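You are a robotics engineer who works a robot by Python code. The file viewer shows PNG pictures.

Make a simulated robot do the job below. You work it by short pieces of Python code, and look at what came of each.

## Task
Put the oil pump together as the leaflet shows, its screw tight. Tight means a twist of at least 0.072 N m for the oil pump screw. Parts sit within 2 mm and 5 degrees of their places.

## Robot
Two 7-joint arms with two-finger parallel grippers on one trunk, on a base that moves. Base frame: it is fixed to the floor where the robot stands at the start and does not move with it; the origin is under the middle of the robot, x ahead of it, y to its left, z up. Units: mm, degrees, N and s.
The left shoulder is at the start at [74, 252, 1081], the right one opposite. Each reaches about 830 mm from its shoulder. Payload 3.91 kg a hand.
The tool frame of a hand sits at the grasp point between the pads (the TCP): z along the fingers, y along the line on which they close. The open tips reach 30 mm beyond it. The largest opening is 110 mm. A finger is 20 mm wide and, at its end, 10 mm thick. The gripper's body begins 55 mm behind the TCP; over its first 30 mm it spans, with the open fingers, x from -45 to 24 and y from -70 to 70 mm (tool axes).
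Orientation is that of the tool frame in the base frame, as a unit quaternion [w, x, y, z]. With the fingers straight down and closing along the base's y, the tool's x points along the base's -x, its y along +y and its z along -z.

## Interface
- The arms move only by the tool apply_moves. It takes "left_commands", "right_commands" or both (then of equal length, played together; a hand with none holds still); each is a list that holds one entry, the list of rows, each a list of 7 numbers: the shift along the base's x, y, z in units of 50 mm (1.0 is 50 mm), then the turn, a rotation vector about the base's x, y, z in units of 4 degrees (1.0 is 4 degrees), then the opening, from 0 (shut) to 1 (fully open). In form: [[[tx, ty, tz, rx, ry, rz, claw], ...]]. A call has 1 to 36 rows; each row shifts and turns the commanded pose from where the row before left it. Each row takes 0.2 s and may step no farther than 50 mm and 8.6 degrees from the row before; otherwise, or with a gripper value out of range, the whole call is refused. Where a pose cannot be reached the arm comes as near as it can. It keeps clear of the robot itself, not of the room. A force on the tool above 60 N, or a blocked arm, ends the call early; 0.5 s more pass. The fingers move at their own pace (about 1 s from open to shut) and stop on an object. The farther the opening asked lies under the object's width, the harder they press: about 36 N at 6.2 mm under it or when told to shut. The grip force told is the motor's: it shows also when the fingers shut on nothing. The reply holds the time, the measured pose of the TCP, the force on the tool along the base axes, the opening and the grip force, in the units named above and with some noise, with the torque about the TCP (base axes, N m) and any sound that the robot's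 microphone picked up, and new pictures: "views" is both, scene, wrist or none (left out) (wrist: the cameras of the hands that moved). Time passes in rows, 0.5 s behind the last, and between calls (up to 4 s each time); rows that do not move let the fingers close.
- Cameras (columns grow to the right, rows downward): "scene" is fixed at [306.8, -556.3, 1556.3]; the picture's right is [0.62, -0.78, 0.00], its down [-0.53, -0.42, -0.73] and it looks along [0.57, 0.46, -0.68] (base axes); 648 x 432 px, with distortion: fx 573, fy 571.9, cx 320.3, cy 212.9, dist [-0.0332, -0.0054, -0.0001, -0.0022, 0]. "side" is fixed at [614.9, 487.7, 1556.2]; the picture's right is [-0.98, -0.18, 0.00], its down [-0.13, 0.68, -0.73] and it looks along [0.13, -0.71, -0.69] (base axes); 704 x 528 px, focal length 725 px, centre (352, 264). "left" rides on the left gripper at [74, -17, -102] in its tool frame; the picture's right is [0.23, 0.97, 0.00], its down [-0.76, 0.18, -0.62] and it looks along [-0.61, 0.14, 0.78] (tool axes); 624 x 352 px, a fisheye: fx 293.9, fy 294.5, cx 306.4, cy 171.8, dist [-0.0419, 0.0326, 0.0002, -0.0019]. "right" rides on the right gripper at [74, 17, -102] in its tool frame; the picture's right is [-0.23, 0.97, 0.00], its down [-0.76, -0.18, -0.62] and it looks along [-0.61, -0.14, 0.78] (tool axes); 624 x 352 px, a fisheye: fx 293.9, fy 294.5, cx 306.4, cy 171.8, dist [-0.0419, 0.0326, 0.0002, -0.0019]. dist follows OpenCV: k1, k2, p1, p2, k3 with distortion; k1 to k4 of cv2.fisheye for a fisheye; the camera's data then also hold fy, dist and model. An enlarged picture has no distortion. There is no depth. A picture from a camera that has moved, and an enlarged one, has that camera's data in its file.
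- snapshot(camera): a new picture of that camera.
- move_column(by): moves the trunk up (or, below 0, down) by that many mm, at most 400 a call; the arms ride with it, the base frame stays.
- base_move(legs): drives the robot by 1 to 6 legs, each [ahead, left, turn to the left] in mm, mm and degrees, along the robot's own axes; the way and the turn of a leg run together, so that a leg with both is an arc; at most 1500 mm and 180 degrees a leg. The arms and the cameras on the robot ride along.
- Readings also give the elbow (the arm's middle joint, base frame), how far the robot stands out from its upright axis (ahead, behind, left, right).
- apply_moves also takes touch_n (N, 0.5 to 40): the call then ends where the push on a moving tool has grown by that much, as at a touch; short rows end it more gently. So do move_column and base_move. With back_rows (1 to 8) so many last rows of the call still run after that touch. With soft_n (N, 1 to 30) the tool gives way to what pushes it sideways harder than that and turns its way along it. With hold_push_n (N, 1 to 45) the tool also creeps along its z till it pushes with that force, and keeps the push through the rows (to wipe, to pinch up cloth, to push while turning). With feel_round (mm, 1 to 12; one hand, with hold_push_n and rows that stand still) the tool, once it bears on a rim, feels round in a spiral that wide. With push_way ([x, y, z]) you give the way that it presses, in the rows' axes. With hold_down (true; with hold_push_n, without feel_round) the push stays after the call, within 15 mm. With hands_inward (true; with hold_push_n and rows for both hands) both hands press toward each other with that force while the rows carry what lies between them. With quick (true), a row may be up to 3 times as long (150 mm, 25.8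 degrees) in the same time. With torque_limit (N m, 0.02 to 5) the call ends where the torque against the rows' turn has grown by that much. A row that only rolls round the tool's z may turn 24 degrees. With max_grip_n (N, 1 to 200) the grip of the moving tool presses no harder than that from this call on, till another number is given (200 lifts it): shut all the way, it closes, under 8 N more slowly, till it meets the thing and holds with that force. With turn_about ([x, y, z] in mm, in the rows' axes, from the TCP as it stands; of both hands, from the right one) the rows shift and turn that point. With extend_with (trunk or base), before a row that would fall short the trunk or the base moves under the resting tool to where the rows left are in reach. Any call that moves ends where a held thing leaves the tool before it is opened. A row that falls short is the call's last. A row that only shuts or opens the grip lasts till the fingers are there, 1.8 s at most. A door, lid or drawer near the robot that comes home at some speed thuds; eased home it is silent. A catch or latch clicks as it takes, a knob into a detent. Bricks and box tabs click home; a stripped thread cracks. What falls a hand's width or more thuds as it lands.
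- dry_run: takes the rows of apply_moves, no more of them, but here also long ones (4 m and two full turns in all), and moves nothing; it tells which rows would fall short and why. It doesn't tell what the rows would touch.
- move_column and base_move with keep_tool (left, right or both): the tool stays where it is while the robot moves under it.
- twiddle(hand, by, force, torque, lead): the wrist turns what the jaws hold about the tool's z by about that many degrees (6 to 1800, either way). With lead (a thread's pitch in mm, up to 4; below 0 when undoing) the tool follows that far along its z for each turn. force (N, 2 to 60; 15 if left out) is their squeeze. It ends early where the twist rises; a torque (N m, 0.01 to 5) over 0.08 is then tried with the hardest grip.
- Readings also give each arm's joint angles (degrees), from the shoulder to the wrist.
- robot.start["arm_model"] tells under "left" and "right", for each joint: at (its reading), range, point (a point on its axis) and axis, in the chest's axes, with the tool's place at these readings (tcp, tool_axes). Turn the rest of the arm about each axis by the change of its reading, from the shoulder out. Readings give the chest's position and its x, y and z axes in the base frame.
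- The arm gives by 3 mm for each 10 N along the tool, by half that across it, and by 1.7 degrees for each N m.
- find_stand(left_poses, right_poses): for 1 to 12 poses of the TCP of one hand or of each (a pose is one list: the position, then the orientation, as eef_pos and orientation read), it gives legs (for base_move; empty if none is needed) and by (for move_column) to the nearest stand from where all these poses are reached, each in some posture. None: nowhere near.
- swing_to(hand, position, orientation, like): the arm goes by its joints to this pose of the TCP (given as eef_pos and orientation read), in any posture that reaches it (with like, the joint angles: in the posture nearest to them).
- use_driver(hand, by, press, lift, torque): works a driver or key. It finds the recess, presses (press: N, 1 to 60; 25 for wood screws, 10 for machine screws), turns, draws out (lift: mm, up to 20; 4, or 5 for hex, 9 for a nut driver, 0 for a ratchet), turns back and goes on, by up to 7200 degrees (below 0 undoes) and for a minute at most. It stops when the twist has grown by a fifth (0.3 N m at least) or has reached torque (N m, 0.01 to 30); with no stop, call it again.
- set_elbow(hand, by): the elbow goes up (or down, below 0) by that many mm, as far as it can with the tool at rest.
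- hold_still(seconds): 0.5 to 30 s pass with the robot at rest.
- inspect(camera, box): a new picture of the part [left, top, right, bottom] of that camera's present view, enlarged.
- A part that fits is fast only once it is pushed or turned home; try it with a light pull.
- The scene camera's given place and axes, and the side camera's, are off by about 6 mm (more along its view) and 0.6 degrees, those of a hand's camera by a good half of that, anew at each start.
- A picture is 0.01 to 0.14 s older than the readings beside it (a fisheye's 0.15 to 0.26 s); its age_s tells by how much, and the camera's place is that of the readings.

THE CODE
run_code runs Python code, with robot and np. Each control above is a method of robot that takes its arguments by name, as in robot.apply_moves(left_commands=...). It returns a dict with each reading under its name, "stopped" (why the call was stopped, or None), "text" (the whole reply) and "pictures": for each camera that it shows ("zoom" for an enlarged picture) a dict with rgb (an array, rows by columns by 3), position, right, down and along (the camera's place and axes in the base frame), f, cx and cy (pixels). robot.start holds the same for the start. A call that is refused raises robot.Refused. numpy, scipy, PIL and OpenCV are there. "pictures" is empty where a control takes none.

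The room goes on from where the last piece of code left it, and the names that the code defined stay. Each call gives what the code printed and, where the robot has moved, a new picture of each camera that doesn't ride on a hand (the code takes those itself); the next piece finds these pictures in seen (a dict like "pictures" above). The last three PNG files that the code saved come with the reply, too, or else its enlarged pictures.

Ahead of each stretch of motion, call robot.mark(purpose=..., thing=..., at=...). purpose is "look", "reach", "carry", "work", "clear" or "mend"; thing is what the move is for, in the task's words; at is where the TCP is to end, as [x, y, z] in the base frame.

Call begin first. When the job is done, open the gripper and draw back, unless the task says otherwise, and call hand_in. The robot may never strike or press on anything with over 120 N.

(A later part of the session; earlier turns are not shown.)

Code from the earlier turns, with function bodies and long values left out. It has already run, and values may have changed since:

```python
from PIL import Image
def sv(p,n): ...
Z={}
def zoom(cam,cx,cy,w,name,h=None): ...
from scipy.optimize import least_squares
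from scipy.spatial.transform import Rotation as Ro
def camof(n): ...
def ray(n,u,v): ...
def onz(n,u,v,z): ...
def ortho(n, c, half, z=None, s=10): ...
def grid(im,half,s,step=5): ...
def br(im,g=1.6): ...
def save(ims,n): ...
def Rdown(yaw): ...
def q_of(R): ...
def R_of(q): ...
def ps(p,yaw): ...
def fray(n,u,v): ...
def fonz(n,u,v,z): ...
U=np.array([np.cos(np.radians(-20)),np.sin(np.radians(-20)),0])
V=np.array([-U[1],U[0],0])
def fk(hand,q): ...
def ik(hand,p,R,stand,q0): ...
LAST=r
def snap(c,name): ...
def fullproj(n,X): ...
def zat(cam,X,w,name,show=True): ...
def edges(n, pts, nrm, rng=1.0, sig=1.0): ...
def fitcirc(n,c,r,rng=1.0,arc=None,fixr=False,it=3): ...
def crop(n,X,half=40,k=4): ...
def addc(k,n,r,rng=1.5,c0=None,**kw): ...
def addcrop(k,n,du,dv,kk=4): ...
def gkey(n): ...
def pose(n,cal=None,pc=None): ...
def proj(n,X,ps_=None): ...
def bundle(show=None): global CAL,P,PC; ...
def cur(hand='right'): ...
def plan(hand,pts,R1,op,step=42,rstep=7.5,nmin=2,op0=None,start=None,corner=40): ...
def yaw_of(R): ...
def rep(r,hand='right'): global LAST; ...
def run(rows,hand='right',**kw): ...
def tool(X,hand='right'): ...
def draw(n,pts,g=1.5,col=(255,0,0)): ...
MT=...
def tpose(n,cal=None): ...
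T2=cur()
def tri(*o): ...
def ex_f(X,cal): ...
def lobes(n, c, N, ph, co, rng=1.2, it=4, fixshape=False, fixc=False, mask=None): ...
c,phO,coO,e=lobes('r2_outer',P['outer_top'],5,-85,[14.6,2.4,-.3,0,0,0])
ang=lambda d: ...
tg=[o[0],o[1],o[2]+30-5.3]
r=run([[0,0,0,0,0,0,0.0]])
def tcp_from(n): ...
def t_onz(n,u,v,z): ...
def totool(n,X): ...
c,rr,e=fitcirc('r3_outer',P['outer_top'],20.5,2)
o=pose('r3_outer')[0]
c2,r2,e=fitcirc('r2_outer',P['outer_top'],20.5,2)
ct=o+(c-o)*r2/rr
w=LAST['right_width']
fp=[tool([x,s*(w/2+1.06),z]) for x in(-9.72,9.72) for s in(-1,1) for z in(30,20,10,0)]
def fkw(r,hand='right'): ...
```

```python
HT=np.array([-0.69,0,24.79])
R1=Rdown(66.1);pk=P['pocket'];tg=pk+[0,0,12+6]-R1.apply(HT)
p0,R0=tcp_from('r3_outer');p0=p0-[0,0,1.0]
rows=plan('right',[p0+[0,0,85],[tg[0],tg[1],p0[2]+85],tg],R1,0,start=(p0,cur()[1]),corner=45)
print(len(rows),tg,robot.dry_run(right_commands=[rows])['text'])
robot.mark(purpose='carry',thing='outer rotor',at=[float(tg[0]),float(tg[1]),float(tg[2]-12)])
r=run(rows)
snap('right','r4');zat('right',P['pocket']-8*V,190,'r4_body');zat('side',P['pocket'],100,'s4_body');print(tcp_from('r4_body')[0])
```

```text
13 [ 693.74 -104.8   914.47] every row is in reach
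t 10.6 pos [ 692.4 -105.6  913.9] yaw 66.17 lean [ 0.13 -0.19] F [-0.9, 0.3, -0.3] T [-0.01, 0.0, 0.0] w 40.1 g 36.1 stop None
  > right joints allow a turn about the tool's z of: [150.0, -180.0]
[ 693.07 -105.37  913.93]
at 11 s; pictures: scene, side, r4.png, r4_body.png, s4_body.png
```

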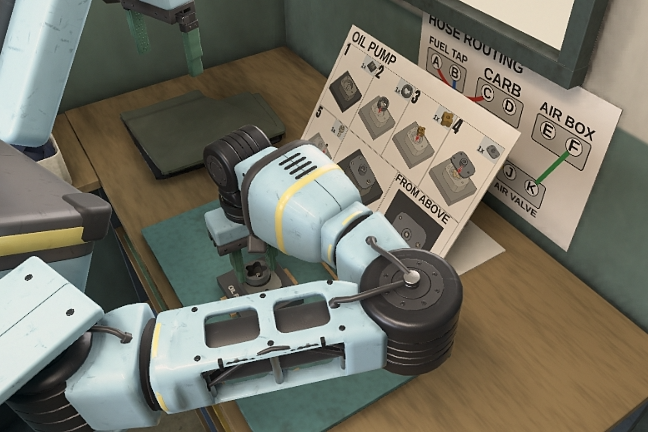

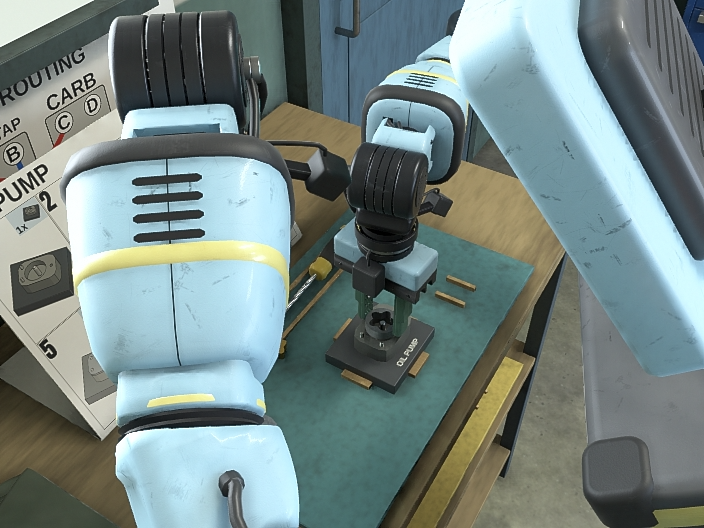

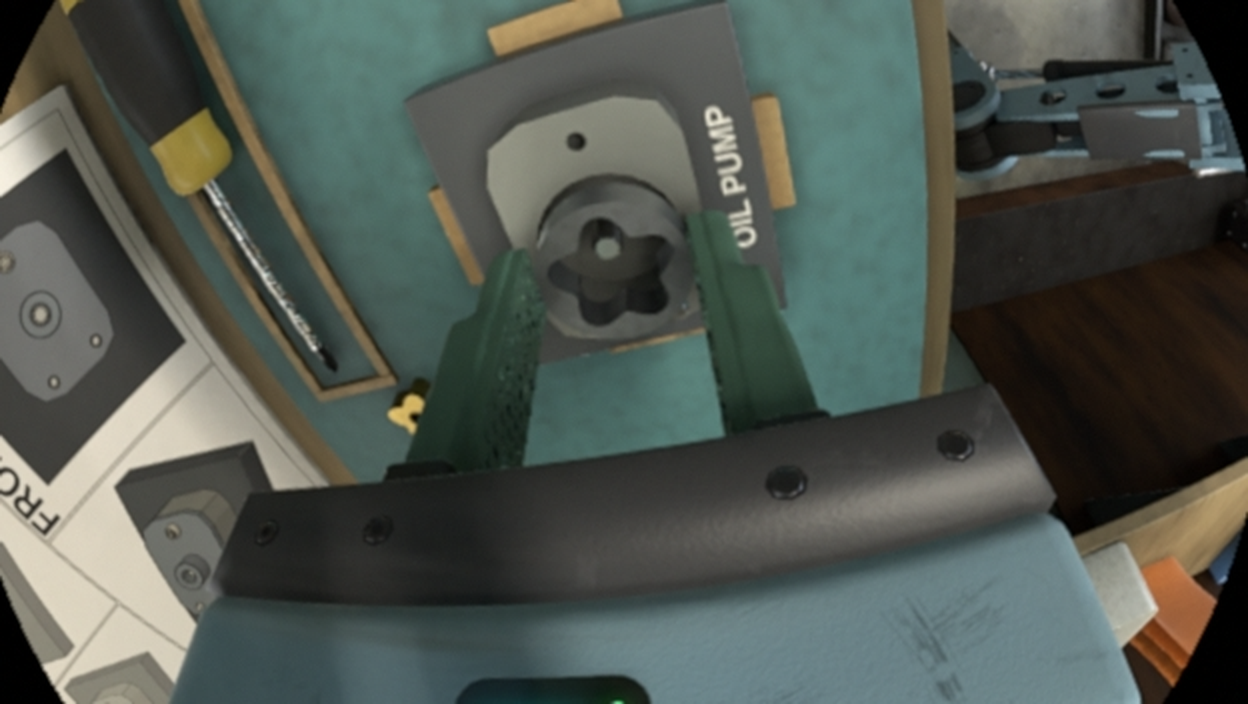

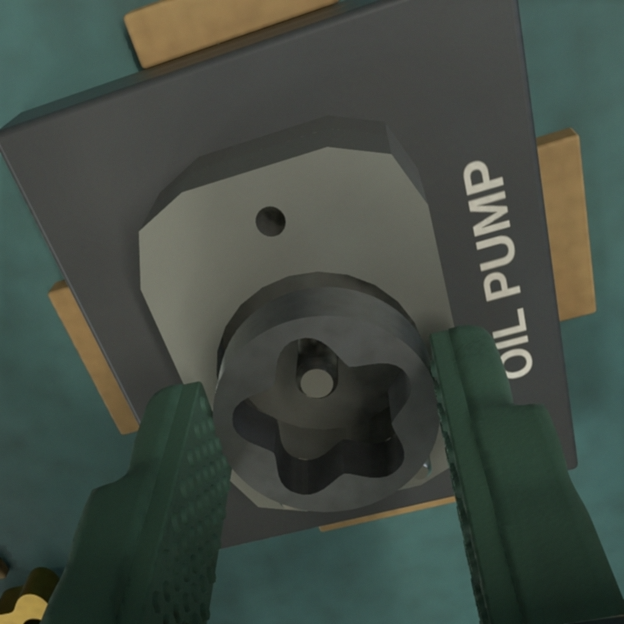

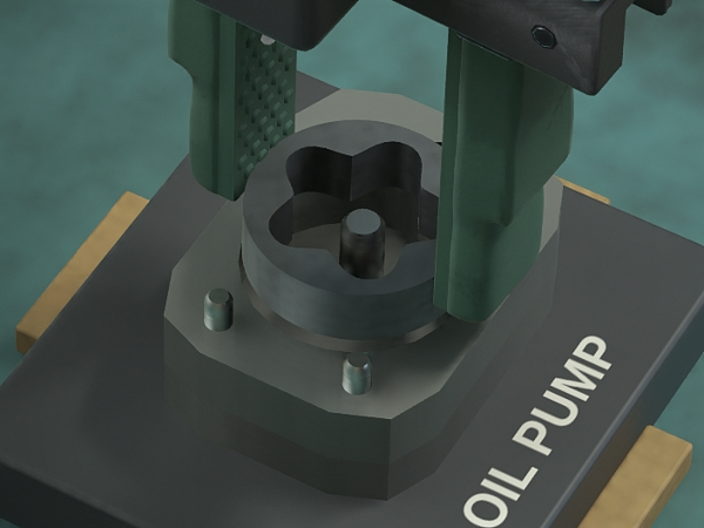

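```python
ZT=float(P['pocket'][2])
vs=np.array([(737,69),(810,66),(1099,171),(1156,223),(1158,297),(1096,468),(1043,524),(969,527),(683,422),(625,370),(622,295),(684,126)],float)
BV=np.c_[P['shaft_top'][0]-(vs[:,1]-293.5)/7,P['shaft_top'][1]-(vs[:,0]-588-293.5)/7,np.full(12,ZT)]
def polypts(Vv,sp=1.0,m=1.2):
    A=[];N=[];I=[]
    for i in range(len(Vv)):
        a,b=Vv[i],Vv[(i+1)%len(Vv)];L=np.linalg.norm(b-a);d=(b-a)/L
        for t in np.arange(m,L-m,sp): A.append(a+t*d);N.append([-d[1],d[0],0]);I.append(i)
    return np.array(A),np.array(N),np.array(I)
def refpoly(Vv,ns,rng=.8):
    A,N,I=polypts(Vv);Q=[];J=[]
    for n in ns: t,w=edges(n,A,N,rng);m=w>0;Q+=list((A+t[:,None]*N)[m]);J+=list(I[m])
    Q=np.array(Q)[:,:2];J=np.array(J)
    def res(x):
        v=x.reshape(-1,2);d=np.roll(v,-1,0)-v;d/=np.linalg.norm(d,axis=1)[:,None];e=Q-v[J];return np.r_[d[J,0]*e[:,1]-d[J,1]*e[:,0],.02*(x-Vv[:,:2].ravel())]
    s=least_squares(res,Vv[:,:2].ravel(),loss='soft_l1',f_scale=.2);return np.c_[s.x.reshape(-1,2),Vv[:,2]]
BV=refpoly(BV,['s_body','c_body'])
def circpts(c,r,st=6): a=np.radians(np.arange(0,360,st));N=np.c_[np.cos(a),np.sin(a),0*a];return np.array(c)+r*N,N
def bodymodel():
    L=[polypts(BV)[:2],circpts(P['pocket'],20.63,3),circpts(P['hole'],2.6,12),circpts(P['shaft_top'],3.0,12)]
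    return np.vstack([l[0] for l in L]),np.vstack([l[1] for l in L])
def register(n,model=None,rngs=(2.5,1.2,.5,.35),rot=True):
    # shift (and slightly turn) the picture's camera so that the known edges fit
    A,N=model or bodymodel();p=Z[n];pose(n);p.setdefault('_p0',np.array(p['position'],float));tot=np.zeros(3)
    for rng in rngs:
        t,w=edges(n,A,N,rng);m=w>.25*np.median(w[w>0]);o,R=pose(n);uv=proj(n,(A+t[:,None]*N)[m]);D=np.c_[(uv-[p['cx'],p['cy']])/p['f'],np.ones(len(uv))]@R.T;c=A.mean(0)
        def res(x):
            Rr=Ro.from_rotvec(np.radians(x[3:]));oo=c+Rr.apply(o-c)+x[:3];d=Rr.apply(D);X=oo+d*((A[m,2]-oo[2])/d[:,2])[:,None]
            return np.r_[((X-A[m])*N[m]).sum(1),(x[3:]+tot)*(.6 if n[0] in'lr' else 50),x[:3]@R[:,2]*(.01 if n[0] in'lr' else 5)]
        s=least_squares(res,np.zeros(6),loss='cauchy',f_scale=rng/6);x=s.x;tot+=x[3:];Rr=Ro.from_rotvec(np.radians(x[3:]))
        p['position']=c+Rr.apply(p['position']-c)+x[:3];p['_R']=Rr.as_matrix()@p['_R']
    return p['position']-p['_p0'],tot,int((abs(s.fun)<.1).sum()),len(A)
def lobepts(c,N,ph,co):
    a=np.radians(np.arange(0,360,4.));return np.array(c)+(np.cos(np.outer(a-np.radians(ph),np.arange(len(co))*N))@co)[:,None]*np.c_[np.cos(a),np.sin(a),0*a]
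zat('scene',P['pocket']+[0,0,10],70,'c4_body',False)
for n in['r4_body','s4_body']: print(n,register(n))
def find_outer(ns,c0,ph):
    for it in range(3):
        ob=[];inf=[]
        for n in ns:
            c,p_,co,e=lobes(n,c0,5,ph,coO,rng=2 if it==0 else .8,fixshape=n[0]!='r');ob.append((n,*proj(n,c)));inf.append((round(p_,2),round(co[0],2),round(e,3)))
        c0,e=tri(*ob)
    print(c0,e,inf,'offset',c0-P['pocket']);return c0
c=find_outer(['r4_body','s4_body'],tool(HT),-38.4);c=find_outer(['r4_body','s4_body','c4_body'],c,-38.4);print(totool('r4_body',c))
pts=np.vstack([bodymodel()[0][::3],lobepts(c,5,-38.4,coO),circpts(c,20.55)[0],circpts(c-[0,0,12],20.55)[0]])
for n,f in zip(['r4_body','s4_body','c4_body'],'abc'): save([draw(n,pts,2)],f+'.png')
```

```text
r4_body (array([-0.07,  1.58, -0.34]), array([ 0.12, -0.06, -0.03]), 249, 384)
s4_body (array([ 0.04,  0.03, -0.02]), array([-0., -0.,  0.]), 193, 384)
[ 693.53 -102.86  888.59] [0.12, 0.12] [(np.float64(-38.31), np.float64(14.78), 0.025), (np.float64(-38.39), np.float64(14.72), 0.037)] offset [-0.49  1.32 16.91]
[ 693.5  -102.88  888.52] [0.17, 0.08, 0.09] [(np.float64(-38.31), np.float64(14.79), 0.025), (np.float64(-38.39), np.float64(14.72), 0.038), (np.float64(-38.26), np.float64(14.72), 0.026)] offset [-0.52  1.29 16.84]
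[-0.82  0.04 25.26]
at 11 s; pictures: a.png, b.png, c.png
```

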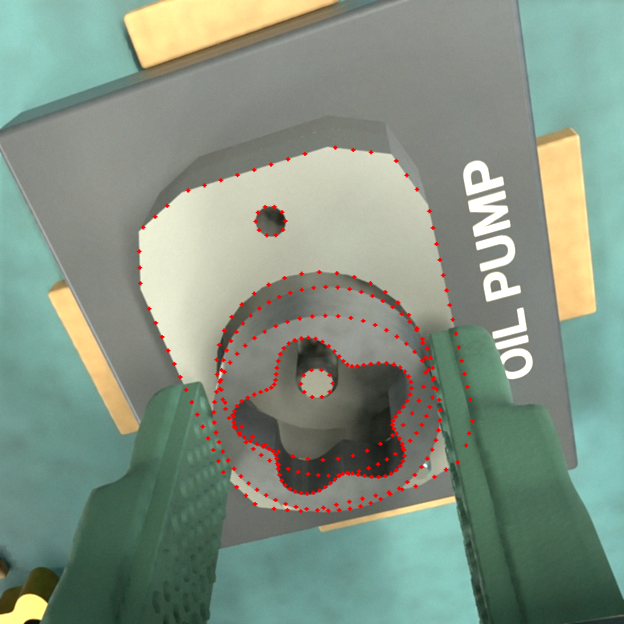

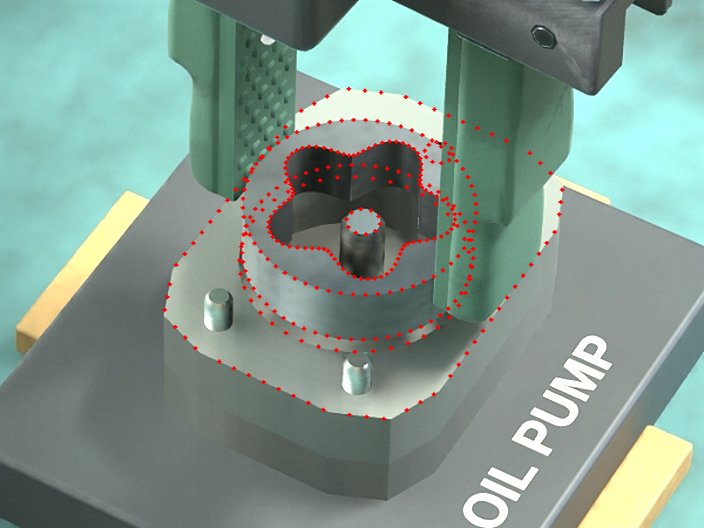

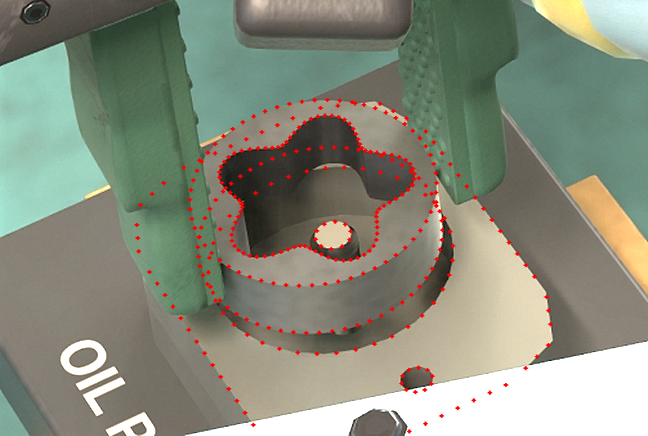

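```python
def nudge(d,op=0,yaw=0,n=2,rv=None,**kw):
    rv=np.array([0,0,yaw],float) if rv is None else np.array(rv,float)
    return run([[*map(float,np.array(d)/50/n),*map(float,rv/4/n),op/110]]*n,**kw)
K=4
def look3(X=None,wr=170):
    global K;K+=1;X=P['pocket'] if X is None else X
    ns=[f'r{K}_body',f's{K}_body',f'c{K}_body']
    zat('right',X-8*V,wr,ns[0],False);zat('side',X+[0,0,5],90,ns[1],False);zat('scene',X+[0,0,5],75,ns[2],False)
    for n in ns[:2]: print(n,register(n))
    return ns
r=nudge([.52,-1.29,-3.7]);ns=look3();c=find_outer(ns,c+[.52,-1.29,-3.7],-38.4)
```

```text
t 11.2 pos [ 694.8 -105.7  909.6] yaw 66.17 lean [ 0.13 -0.19] F [0.2, 0.0, -0.5] T [-0.02, 0.01, 0.02] w 40.1 g 36.0 stop None
  > right joints allow a turn about the tool's z of: [150.0, -180.0]
r5_body (array([ 0.12, -0.35, -0.  ]), array([ 0.2 , -0.17, -0.03]), 256, 384)
s5_body (array([ 0.05,  0.03, -0.03]), array([-0., -0.,  0.]), 169, 384)
[ 694.58 -103.18  884.48] [0.54, 0.2, 0.41] [(np.float64(-38.28), np.float64(14.86), 0.025), (np.float64(-38.39), np.float64(14.72), 0.038), (np.float64(-38.33), np.float64(14.72), 0.025)] offset [ 0.57  0.99 12.8 ]
at 11 s; pictures: scene, side, 110_zoom.png, 112_zoom.png, 114_zoom.png
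```

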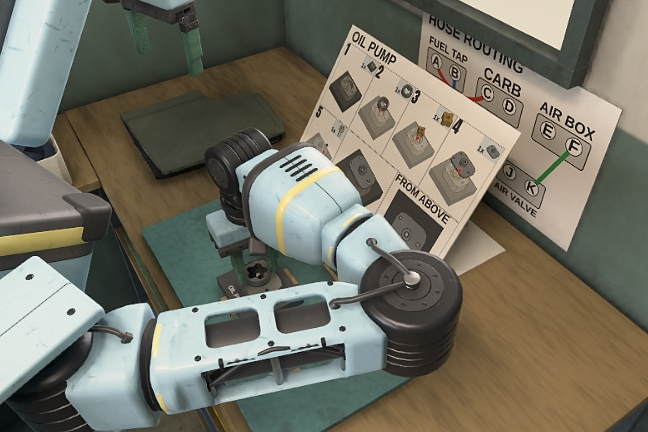

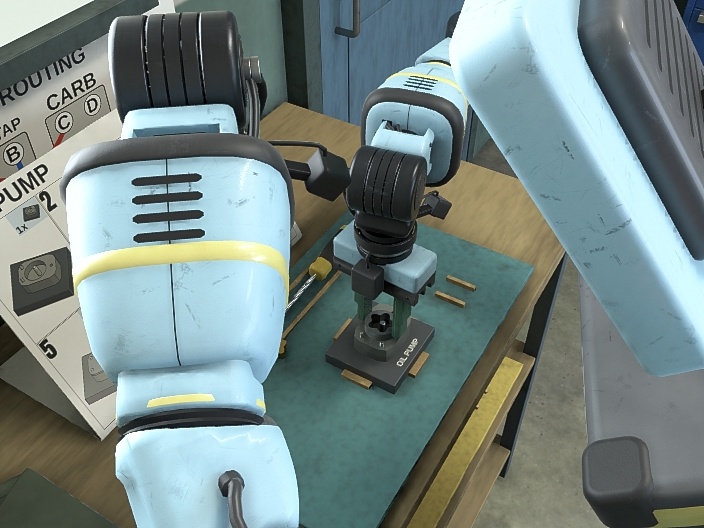

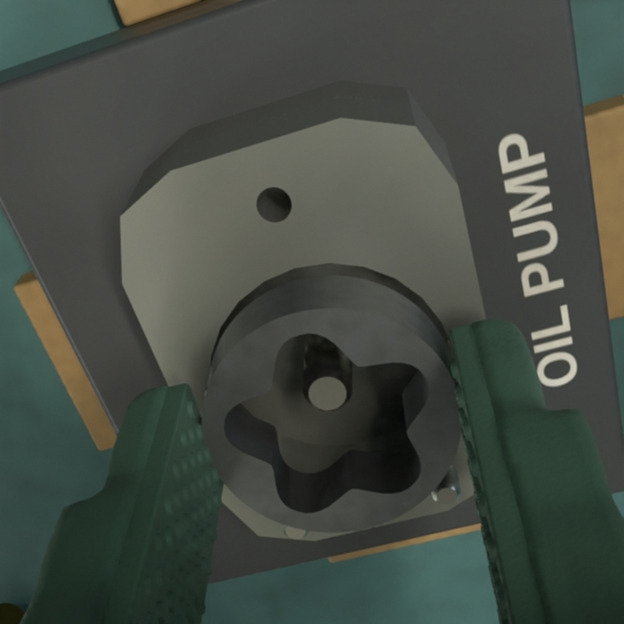

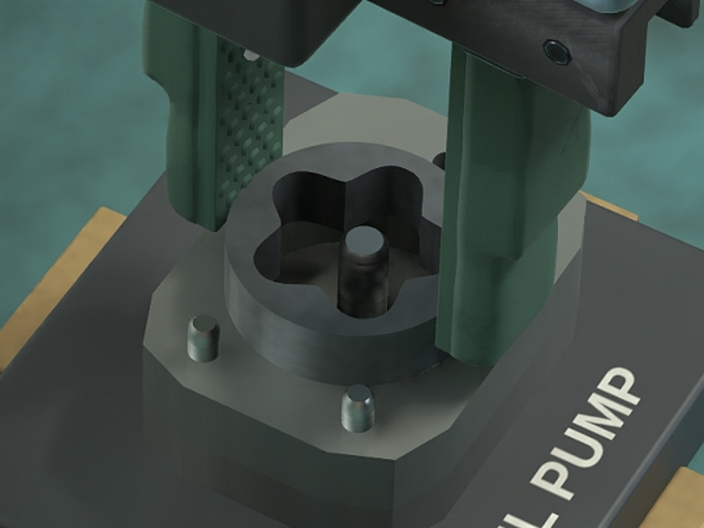

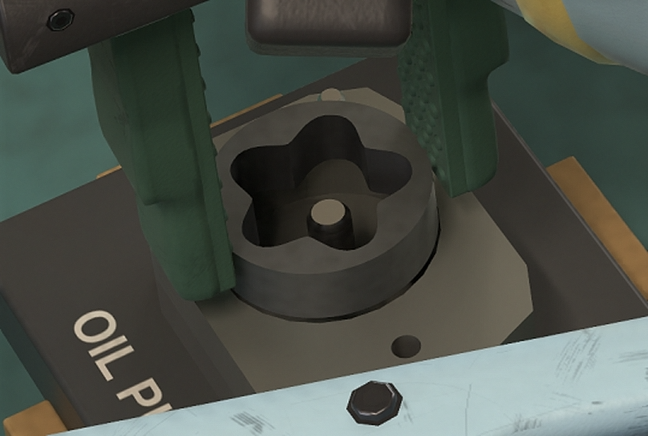

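```python
print(tcp_from(ns[0])[0],Z[ns[0]]['_p0'])
ns=look3();c=find_outer(ns,c,-38.4);print(find_outer(ns[1:],c,-38.4));print(tcp_from(ns[0])[0],Z[ns[0]]['_p0'],[Z[n]['age_s'] for n in ns])
s=robot.snapshot(camera='right');print(s['text'],s['taken'])
save([np.zeros((4,4,3),np.uint8)],'a.png')
```

```text
[ 694.25 -103.88  910.43] [ 648.1 -164.  1012.6]
r6_body (array([ 0.09, -0.35, -0.01]), array([ 0.19, -0.18, -0.03]), 253, 384)
s6_body (array([ 0.05,  0.03, -0.03]), array([-0., -0.,  0.]), 168, 384)
[ 694.58 -103.18  884.48] [0.54, 0.2, 0.41] [(np.float64(-38.27), np.float64(14.86), 0.026), (np.float64(-38.39), np.float64(14.72), 0.037), (np.float64(-38.33), np.float64(14.72), 0.025)] offset [ 0.57  0.99 12.8 ]
[ 694.4  -103.42  884.23] [0.03, 0.03] [(np.float64(-38.4), np.float64(14.72), 0.038), (np.float64(-38.32), np.float64(14.72), 0.025)] offset [ 0.38  0.75 12.55]
[ 694.4  -103.42  884.23]
[ 694.25 -103.87  910.43] [ 648.1 -164.  1012.6] [0.238, 0.019, 0.022]
taken
at 11 s; pictures: none, as the robot has not moved
```

```python
def quiet(): save([np.full((8,8,3),np.random.randint(255),np.uint8)],'q.png')
for i in range(2):
    r=robot.hold_still(seconds=.5);rep(r);ns=look3();c=find_outer(ns[1:],c,-38.4);print(tcp_from(ns[0])[0],Z[ns[0]]['_p0'],r['chest position'])
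quiet()
```

```text
t 11.7 pos [ 695.  -105.8  909.9] yaw 66.17 lean [ 0.13 -0.19] F [0.1, -0.2, -0.9] T [0.0, -0.01, 0.01] w 40.1 g 35.6 stop None
  > left_mean force: [0.07, 0.09, 0.04]
  > right_mean force: [-0.1, -0.34, -0.36]
r7_body (array([-0.11, -0.44, -1.76]), array([ 0.2 , -0.17, -0.  ]), 240, 384)
s7_body (array([ 0.06,  0.03, -0.03]), array([-0., -0.,  0.]), 181, 384)
[ 694.56 -103.51  884.47] [0.03, 0.03] [(np.float64(-38.43), np.float64(14.72), 0.038), (np.float64(-38.33), np.float64(14.72), 0.025)] offset [ 0.54  0.66 12.79]
[ 694.14 -104.04  908.89] [ 648.2 -164.1 1012.8] [356.5, 75.5, 1092.6]
t 12.2 pos [ 695.  -105.9  909.9] yaw 66.17 lean [ 0.13 -0.19] F [-0.4, 0.1, -1.2] T [-0.01, -0.01, -0.02] w 40.1 g 35.1 stop None
  > left_mean force: [-0.16, -0.02, 0.11]
  > right_mean force: [0.12, 0.09, -0.47]
r8_body (array([-0.09, -0.49, -1.64]), array([ 0.2 , -0.17, -0.01]), 243, 384)
s8_body (array([ 0.06,  0.03, -0.03]), array([-0., -0.,  0.]), 181, 384)
[ 694.56 -103.55  884.51] [0.03, 0.03] [(np.float64(-38.43), np.float64(14.72), 0.037), (np.float64(-38.33), np.float64(14.72), 0.025)] offset [ 0.55  0.63 12.83]
[ 694.17 -104.09  909.02] [ 648.2 -164.1 1012.8] [356.5, 75.5, 1092.6]
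at 12 s; pictures: scene, side, q.png
```

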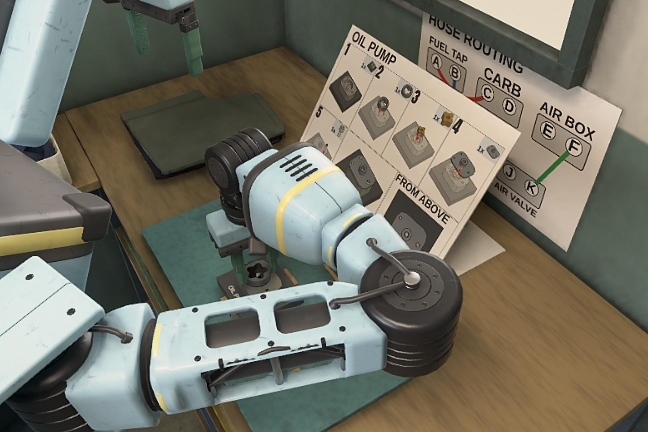

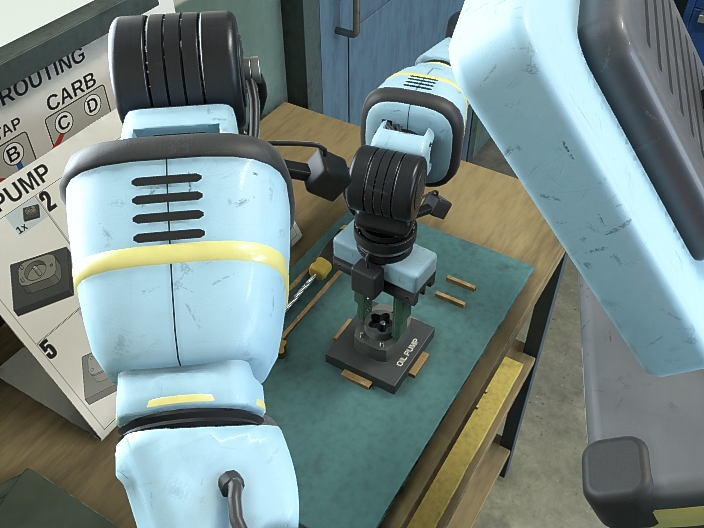

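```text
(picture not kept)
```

```python
def nudge(d,op=0,yaw=0,n=1,rv=None,still=3,**kw):
    rv=np.array([0,0,yaw],float) if rv is None else np.array(rv,float)
    return run([[*map(float,np.array(d)/50/n),*map(float,rv/4/n),op/110]]*n+[[0,0,0,0,0,0,op/110]]*still,**kw)
r=nudge([-.55,-.63,-.2]);ns=look3();c=find_outer(ns,c+[-.55,-.63,-.2],-38.4);print(tcp_from(ns[0])[0],Z[ns[0]]['_p0'],r['chest position'],totool(ns[0],c));quiet()
```

```text
t 13.1 pos [ 695.  -105.9  909.9] yaw 66.17 lean [ 0.13 -0.19] F [0.0, 0.0, -0.7] T [-0.01, -0.02, 0.0] w 40.1 g 35.9 stop None
  > left_mean force: [0.11, 0.09, -0.13]
  > right_mean force: [0.04, 0.18, -0.54]
  > right joints allow a turn about the tool's z of: [150.0, -180.0]
r9_body (array([-0.11, -0.49, -1.68]), array([ 0.21, -0.18, -0.01]), 243, 384)
s9_body (array([ 0.06,  0.03, -0.03]), array([-0., -0.,  0.]), 180, 384)
[ 694.54 -103.57  884.44] [0.07, 0.04, 0.06] [(np.float64(-38.27), np.float64(14.71), 0.025), (np.float64(-38.43), np.float64(14.72), 0.037), (np.float64(-38.33), np.float64(14.72), 0.025)] offset [ 0.52  0.6  12.76]
[ 694.16 -104.08  908.99] [ 648.2 -164.1 1012.8] [356.5, 75.5, 1092.6] [-0.63 -0.03 24.55]
at 13 s; pictures: scene, side, q.png
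```

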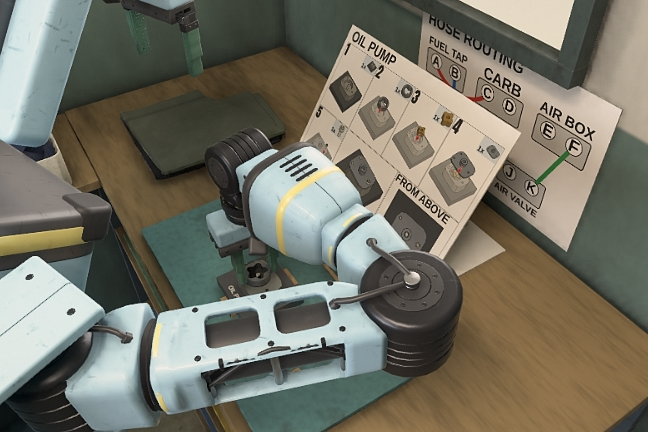

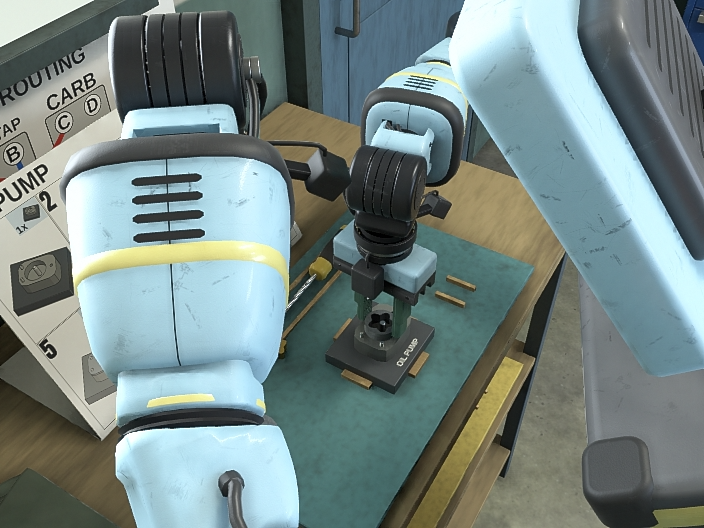

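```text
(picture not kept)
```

```python
r=nudge([0,0,-5.5],n=6,touch_n=3);ns=look3();c=find_outer(ns,c+[0,0,r['right_eef_pos'][2]-909.9],-38.4);print(tcp_from(ns[0])[0],Z[ns[0]]['_p0'],r['chest position'],totool(ns[0],c));sv(Z[ns[1]],'a.png')
```

```text
t 15.1 pos [ 694.5 -106.4  905.4] yaw 66.17 lean [ 0.13 -0.19] F [-0.4, -0.5, -1.4] T [-0.02, -0.02, -0.01] w 40.1 g 35.4 stop None
  > left_mean force: [-0.02, 0.04, -0.15]
  > right_mean force: [0.31, 0.24, -0.25]
  > right joints allow a turn about the tool's z of: [150.0, -180.0]
r10_body (array([ 0.3 ,  0.81, -1.45]), array([ 0.21, -0.15,  0.07]), 227, 384)
s10_body (array([ 0.04,  0.01, -0.02]), array([-0., -0.,  0.]), 179, 384)
[ 694.05 -104.08  879.54] [0.06, 0.03, 0.06] [(np.float64(-38.23), np.float64(14.72), 0.025), (np.float64(-38.44), np.float64(14.72), 0.037), (np.float64(-38.32), np.float64(14.72), 0.025)] offset [0.03 0.09 7.85]
[ 693.65 -104.57  904.21] [ 647.3 -165.9 1007.8] [356.5, 75.5, 1092.6] [-0.62 -0.04 24.68]
at 15 s; pictures: scene, side, a.png
```

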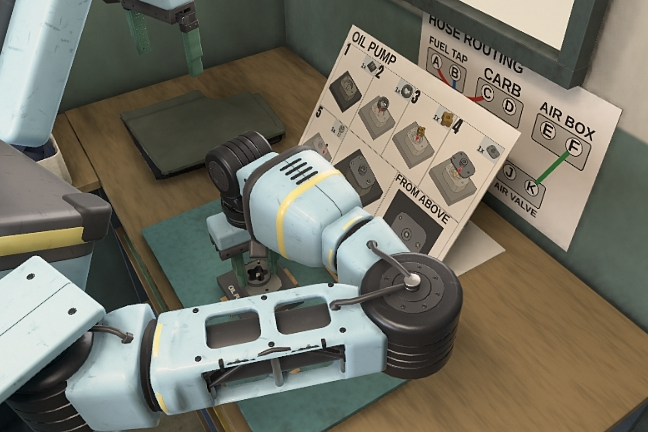

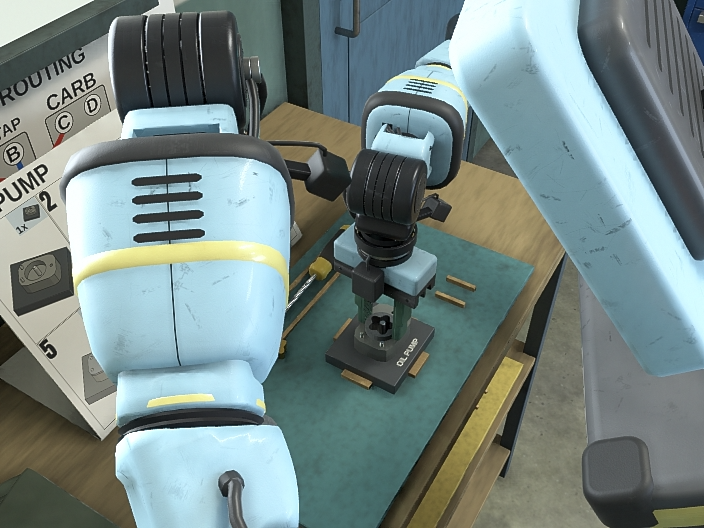

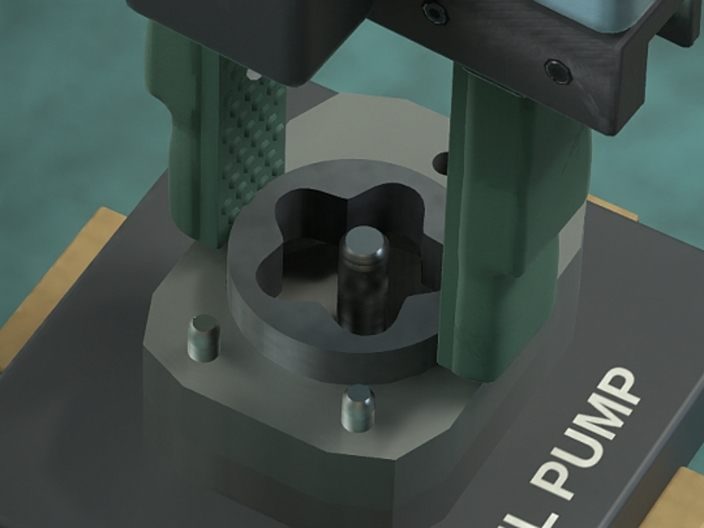

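```python
r=nudge([0,0,-1.6],n=1,still=1,touch_n=3)
robot.mark(purpose='clear',thing='outer rotor',at=[float(a) for a in cur()[0]])
r=nudge([0,0,0],op=47,still=2)
ns=look3();c=find_outer(ns,P['pocket'],-38.4);print(tcp_from(ns[0])[0]);sv(Z[ns[1]],'a.png');sv(Z[ns[0]],'b.png')
```

```text
t 15.7 pos [ 694.3 -107.3  903.2] yaw 66.17 lean [ 0.13 -0.19] F [-0.3, -0.2, -0.7] T [-0.01, 0.02, 0.0] w 40.1 g 35.8 stop None
  > right joints allow a turn about the tool's z of: [150.0, -180.0]
t 16.9 pos [ 694.2 -107.3  903.2] yaw 66.17 lean [ 0.13 -0.19] F [0.9, 0.8, -1.0] T [-0.02, -0.03, 0.0] w 47.0 g 0.1 stop None
  > left_mean force: [-0.08, -0.17, -0.12]
  > right_mean force: [-0.07, 0.01, -0.21]
  > right joints allow a turn about the tool's z of: [150.0, -180.0]
r11_body (array([ 0.05,  0.95, -1.81]), array([ 0.21, -0.12, -0.02]), 278, 384)
s11_body (array([ 0.03,  0.02, -0.02]), array([-0., -0.,  0.]), 242, 384)
[ 694.2  -104.11  871.3 ] [0.08, 0.01, 0.07] [(np.float64(-38.45), np.float64(14.71), 0.025), (np.float64(-38.24), np.float64(14.72), 0.025), (np.float64(-38.46), np.float64(14.72), 0.025)] offset [ 0.18  0.07 -0.38]
[ 693.83 -104.62  901.73]
at 17 s; pictures: scene, side, a.png, b.png
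```

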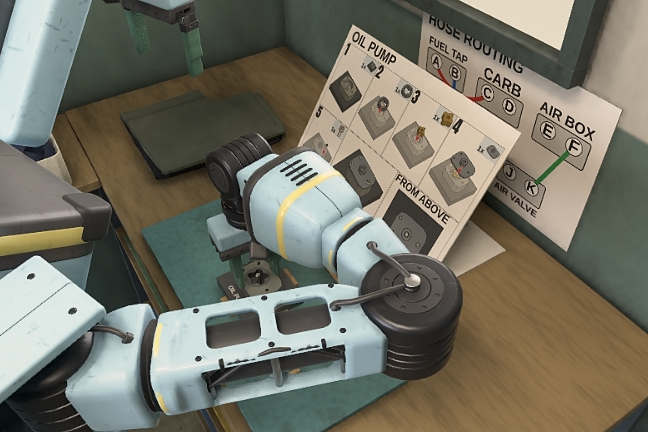

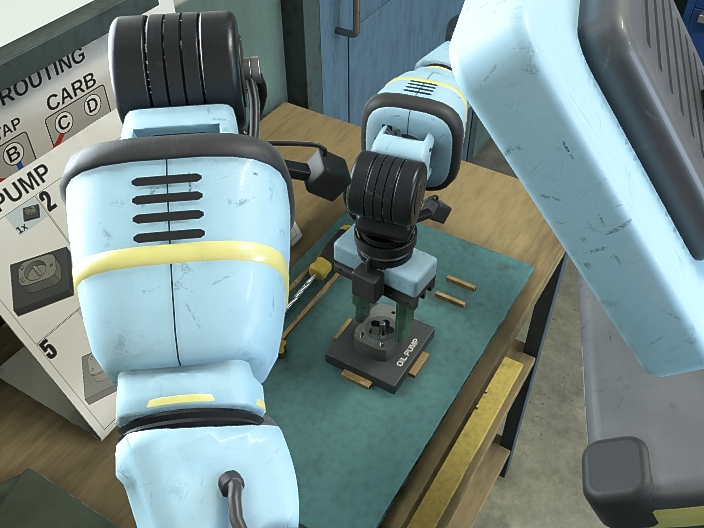

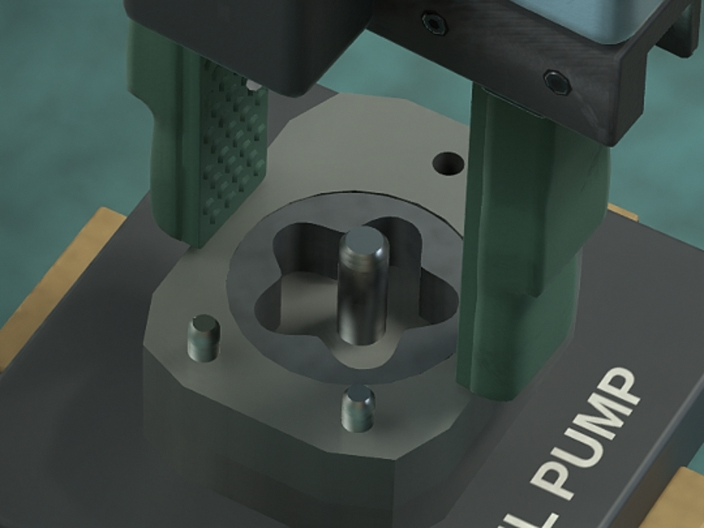

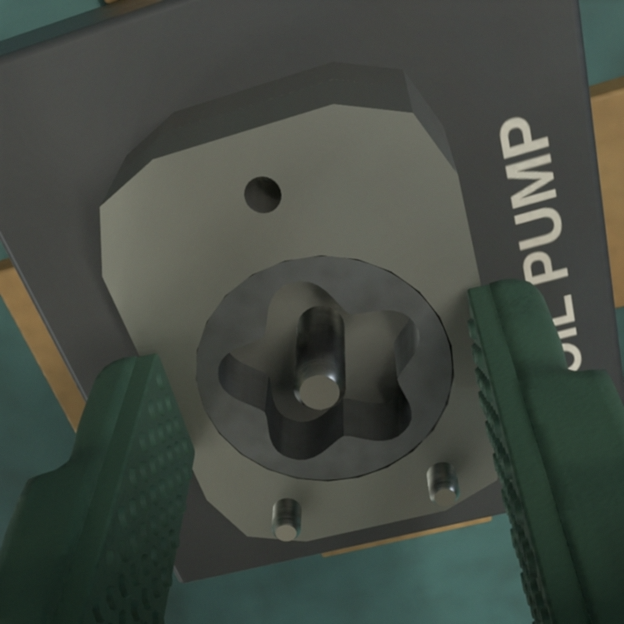

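```python
OUT=(c.copy(),-38.4)
def still(op,n=3): return [[0,0,0,0,0,0,op/110]]*n
p0=tcp_from(ns[0])[0];o=P['inner_top'];tg=o+[0,0,42]
rows=plan('right',[p0+[0,0,40],[o[0],o[1],p0[2]+40],tg],Rdown(93),33,start=(p0,cur()[1]),corner=40,step=35)+still(33)
print(len(rows),tg,robot.dry_run(right_commands=[rows])['text'])
robot.mark(purpose='reach',thing='inner rotor',at=[float(o[0]),float(o[1]),float(o[2]+25)])
r=run(rows)
zat('right',o,120,'r12_inner');print(tcp_from('r12_inner')[0])
coI=np.array([11.57,2.56,0,0,0])
def wrist_lobes(n,c0,N,ph,co,rng=2.5):
    c,p_,co2,e=lobes(n,c0,N,ph,co,rng=rng,fixshape=True);c,p_,co2,e=lobes(n,c,N,p_,co,rng=.8);o=pose(n)[0];c=o+(c-o)*co[0]/co2[0]
    print(n,'centre',c,'phase %.2f'%p_,'size',co2[:2],'e %.3f'%e,'in tool',totool(n,c));return c,p_
c,ph=wrist_lobes('r12_inner',o,4,-42,coI)
```

```text
12 [824.11 -74.49 884.86] every row is in reach
t 19.4 pos [824.  -76.4 886.8] yaw 92.92 lean [-0.08 -0.08] F [0.4, 0.2, 0.3] T [0.01, -0.02, -0.02] w 33.0 g 0.0 stop None
  > left_mean force: [0.15, -0.05, 0.03]
  > right_mean force: [0.09, 0.29, 0.08]
  > right joints allow a turn about the tool's z of: [200.0, -140.0]
[822.69 -74.07 884.6 ]
r12_inner centre [823.51 -75.52 841.76] phase -38.52 size [11.48  2.31] e 0.140 in tool [ 1.37 -0.77 42.84]
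at 19 s; pictures: scene, side, r12_inner.png
```

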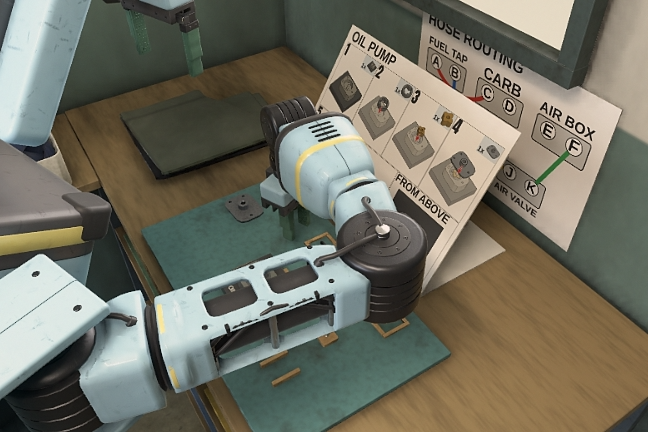

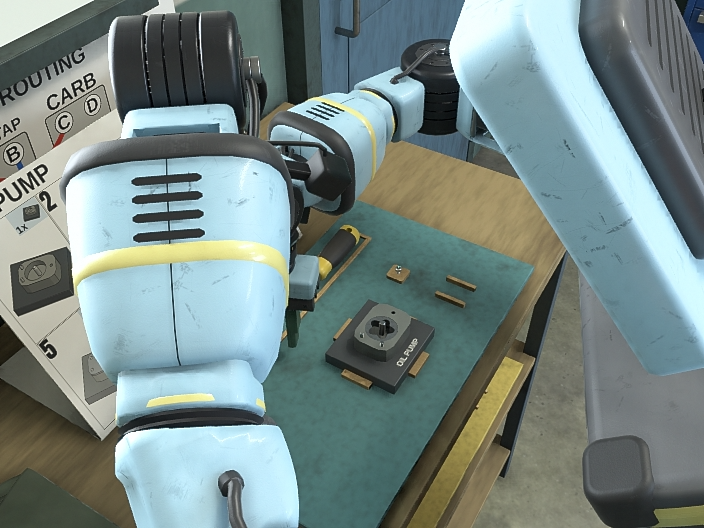

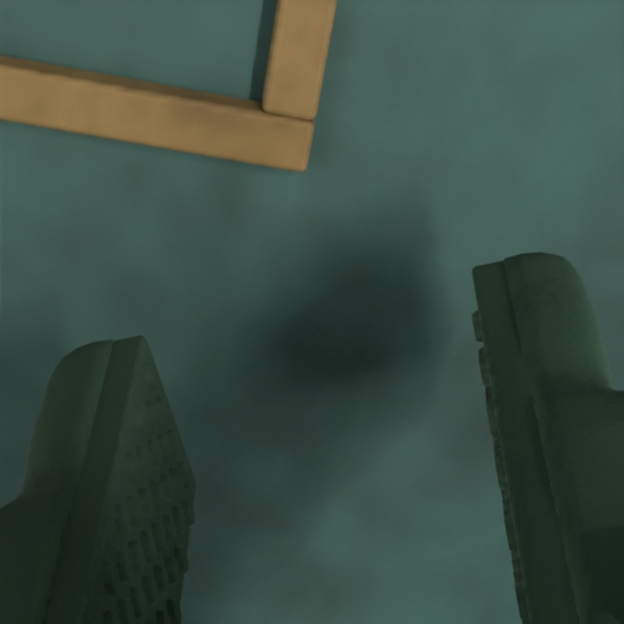

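```python
snap('right','r13');zat('left',P['inner_top'],120,'l13');zat('right',P['inner_top'],200,'r13_inner')
```

```text
at 20 s; pictures: r13.png, l13.png, r13_inner.png
```

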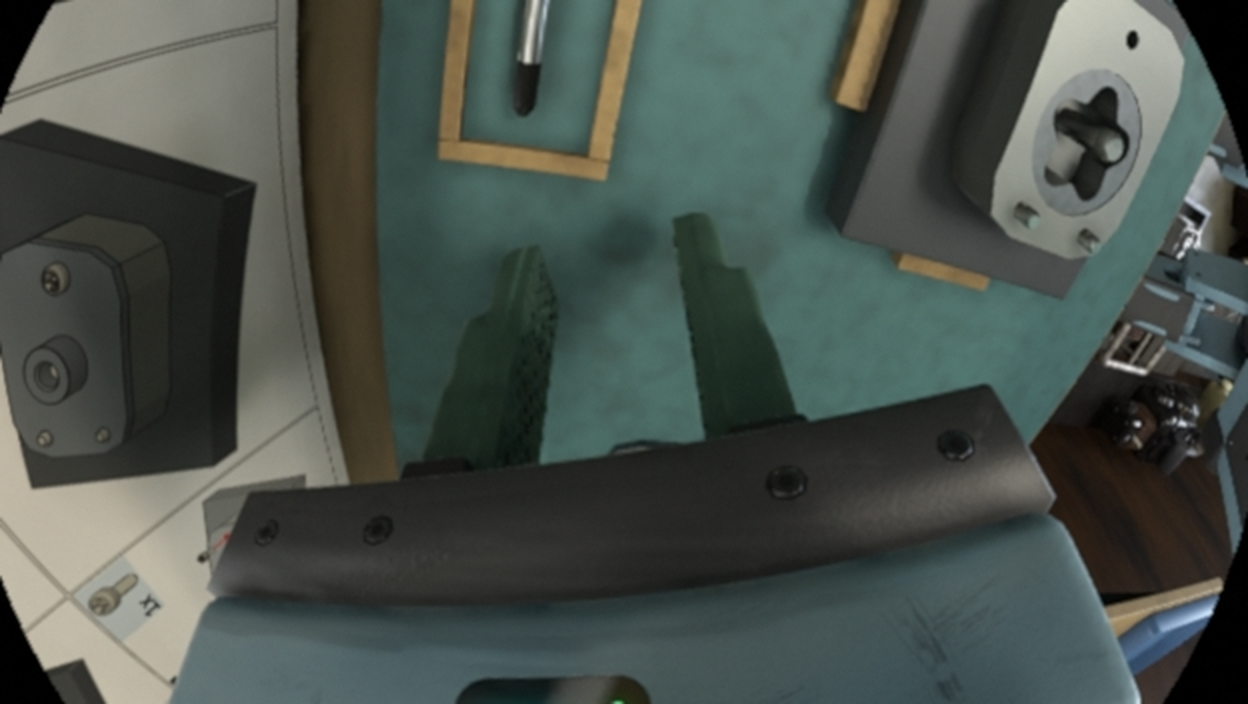

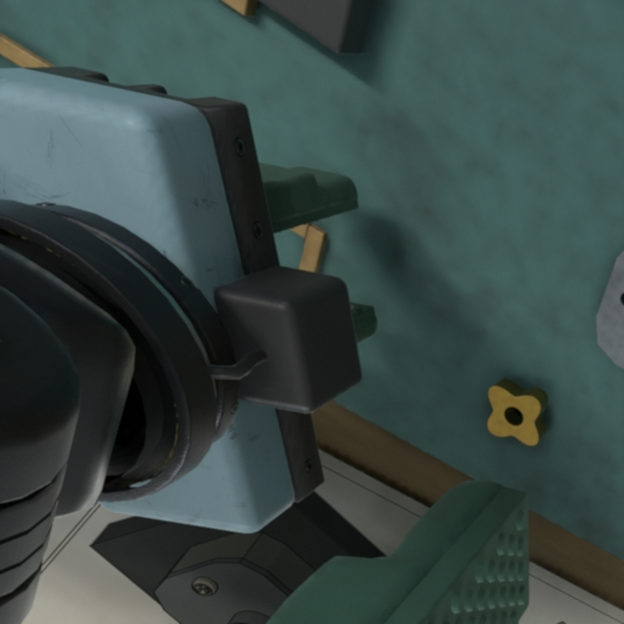

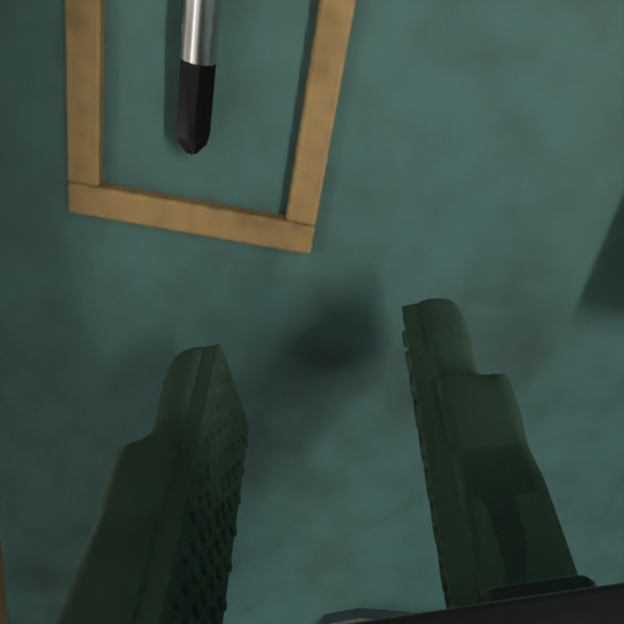

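```python
o=onz('l13',514,416,P['inner_top'][2]);print(o,o@U,o@V)
zat('left',o,70,'l14',False);zat('scene',o,108,'c14')
best=min((lobes('l14',o,4,p,coI,rng=2,fixshape=True) for p in range(-45,45,10)),key=lambda a:a[3]);print(best)
o,phI=best[0],best[1];save([draw('l14',lobepts(o,4,phI,coI))],'a.png')
zat('left',P['cover_boss'],90,'l14c');zat('side',P['screw'],80,'s14',False)
for k in('cover_h','cover_hA','cover_hB'):print(k,P[k],fitcirc('l14c',P[k],2.7,2))
save([draw('s14',[P['screw']])],'b.png')
```

```text
[875.85 -14.61 842.86] 828.0258360641225 285.8321225387796
(array([875.95, -14.78, 842.86]), np.float64(41.48289967351738), array([11.57,  2.56,  0.  ,  0.  ,  0.  ]), 0.037492685891894695)
cover_h [819.11  31.24 834.69] (array([818.42,  29.9 , 834.69]), np.float64(2.778809402796007), 0.0006836230223527165)
cover_hA [848.69  79.9  834.67] (array([847.89,  78.57, 834.67]), np.float64(2.7083878520400755), 0.0025990066706046413)
cover_hB [821.85  88.09 834.7 ] (array([821.06,  86.76, 834.7 ]), np.float64(2.7144369055846904), 0.0024317139710212693)
at 20 s; pictures: a.png, l14c.png, b.png
```

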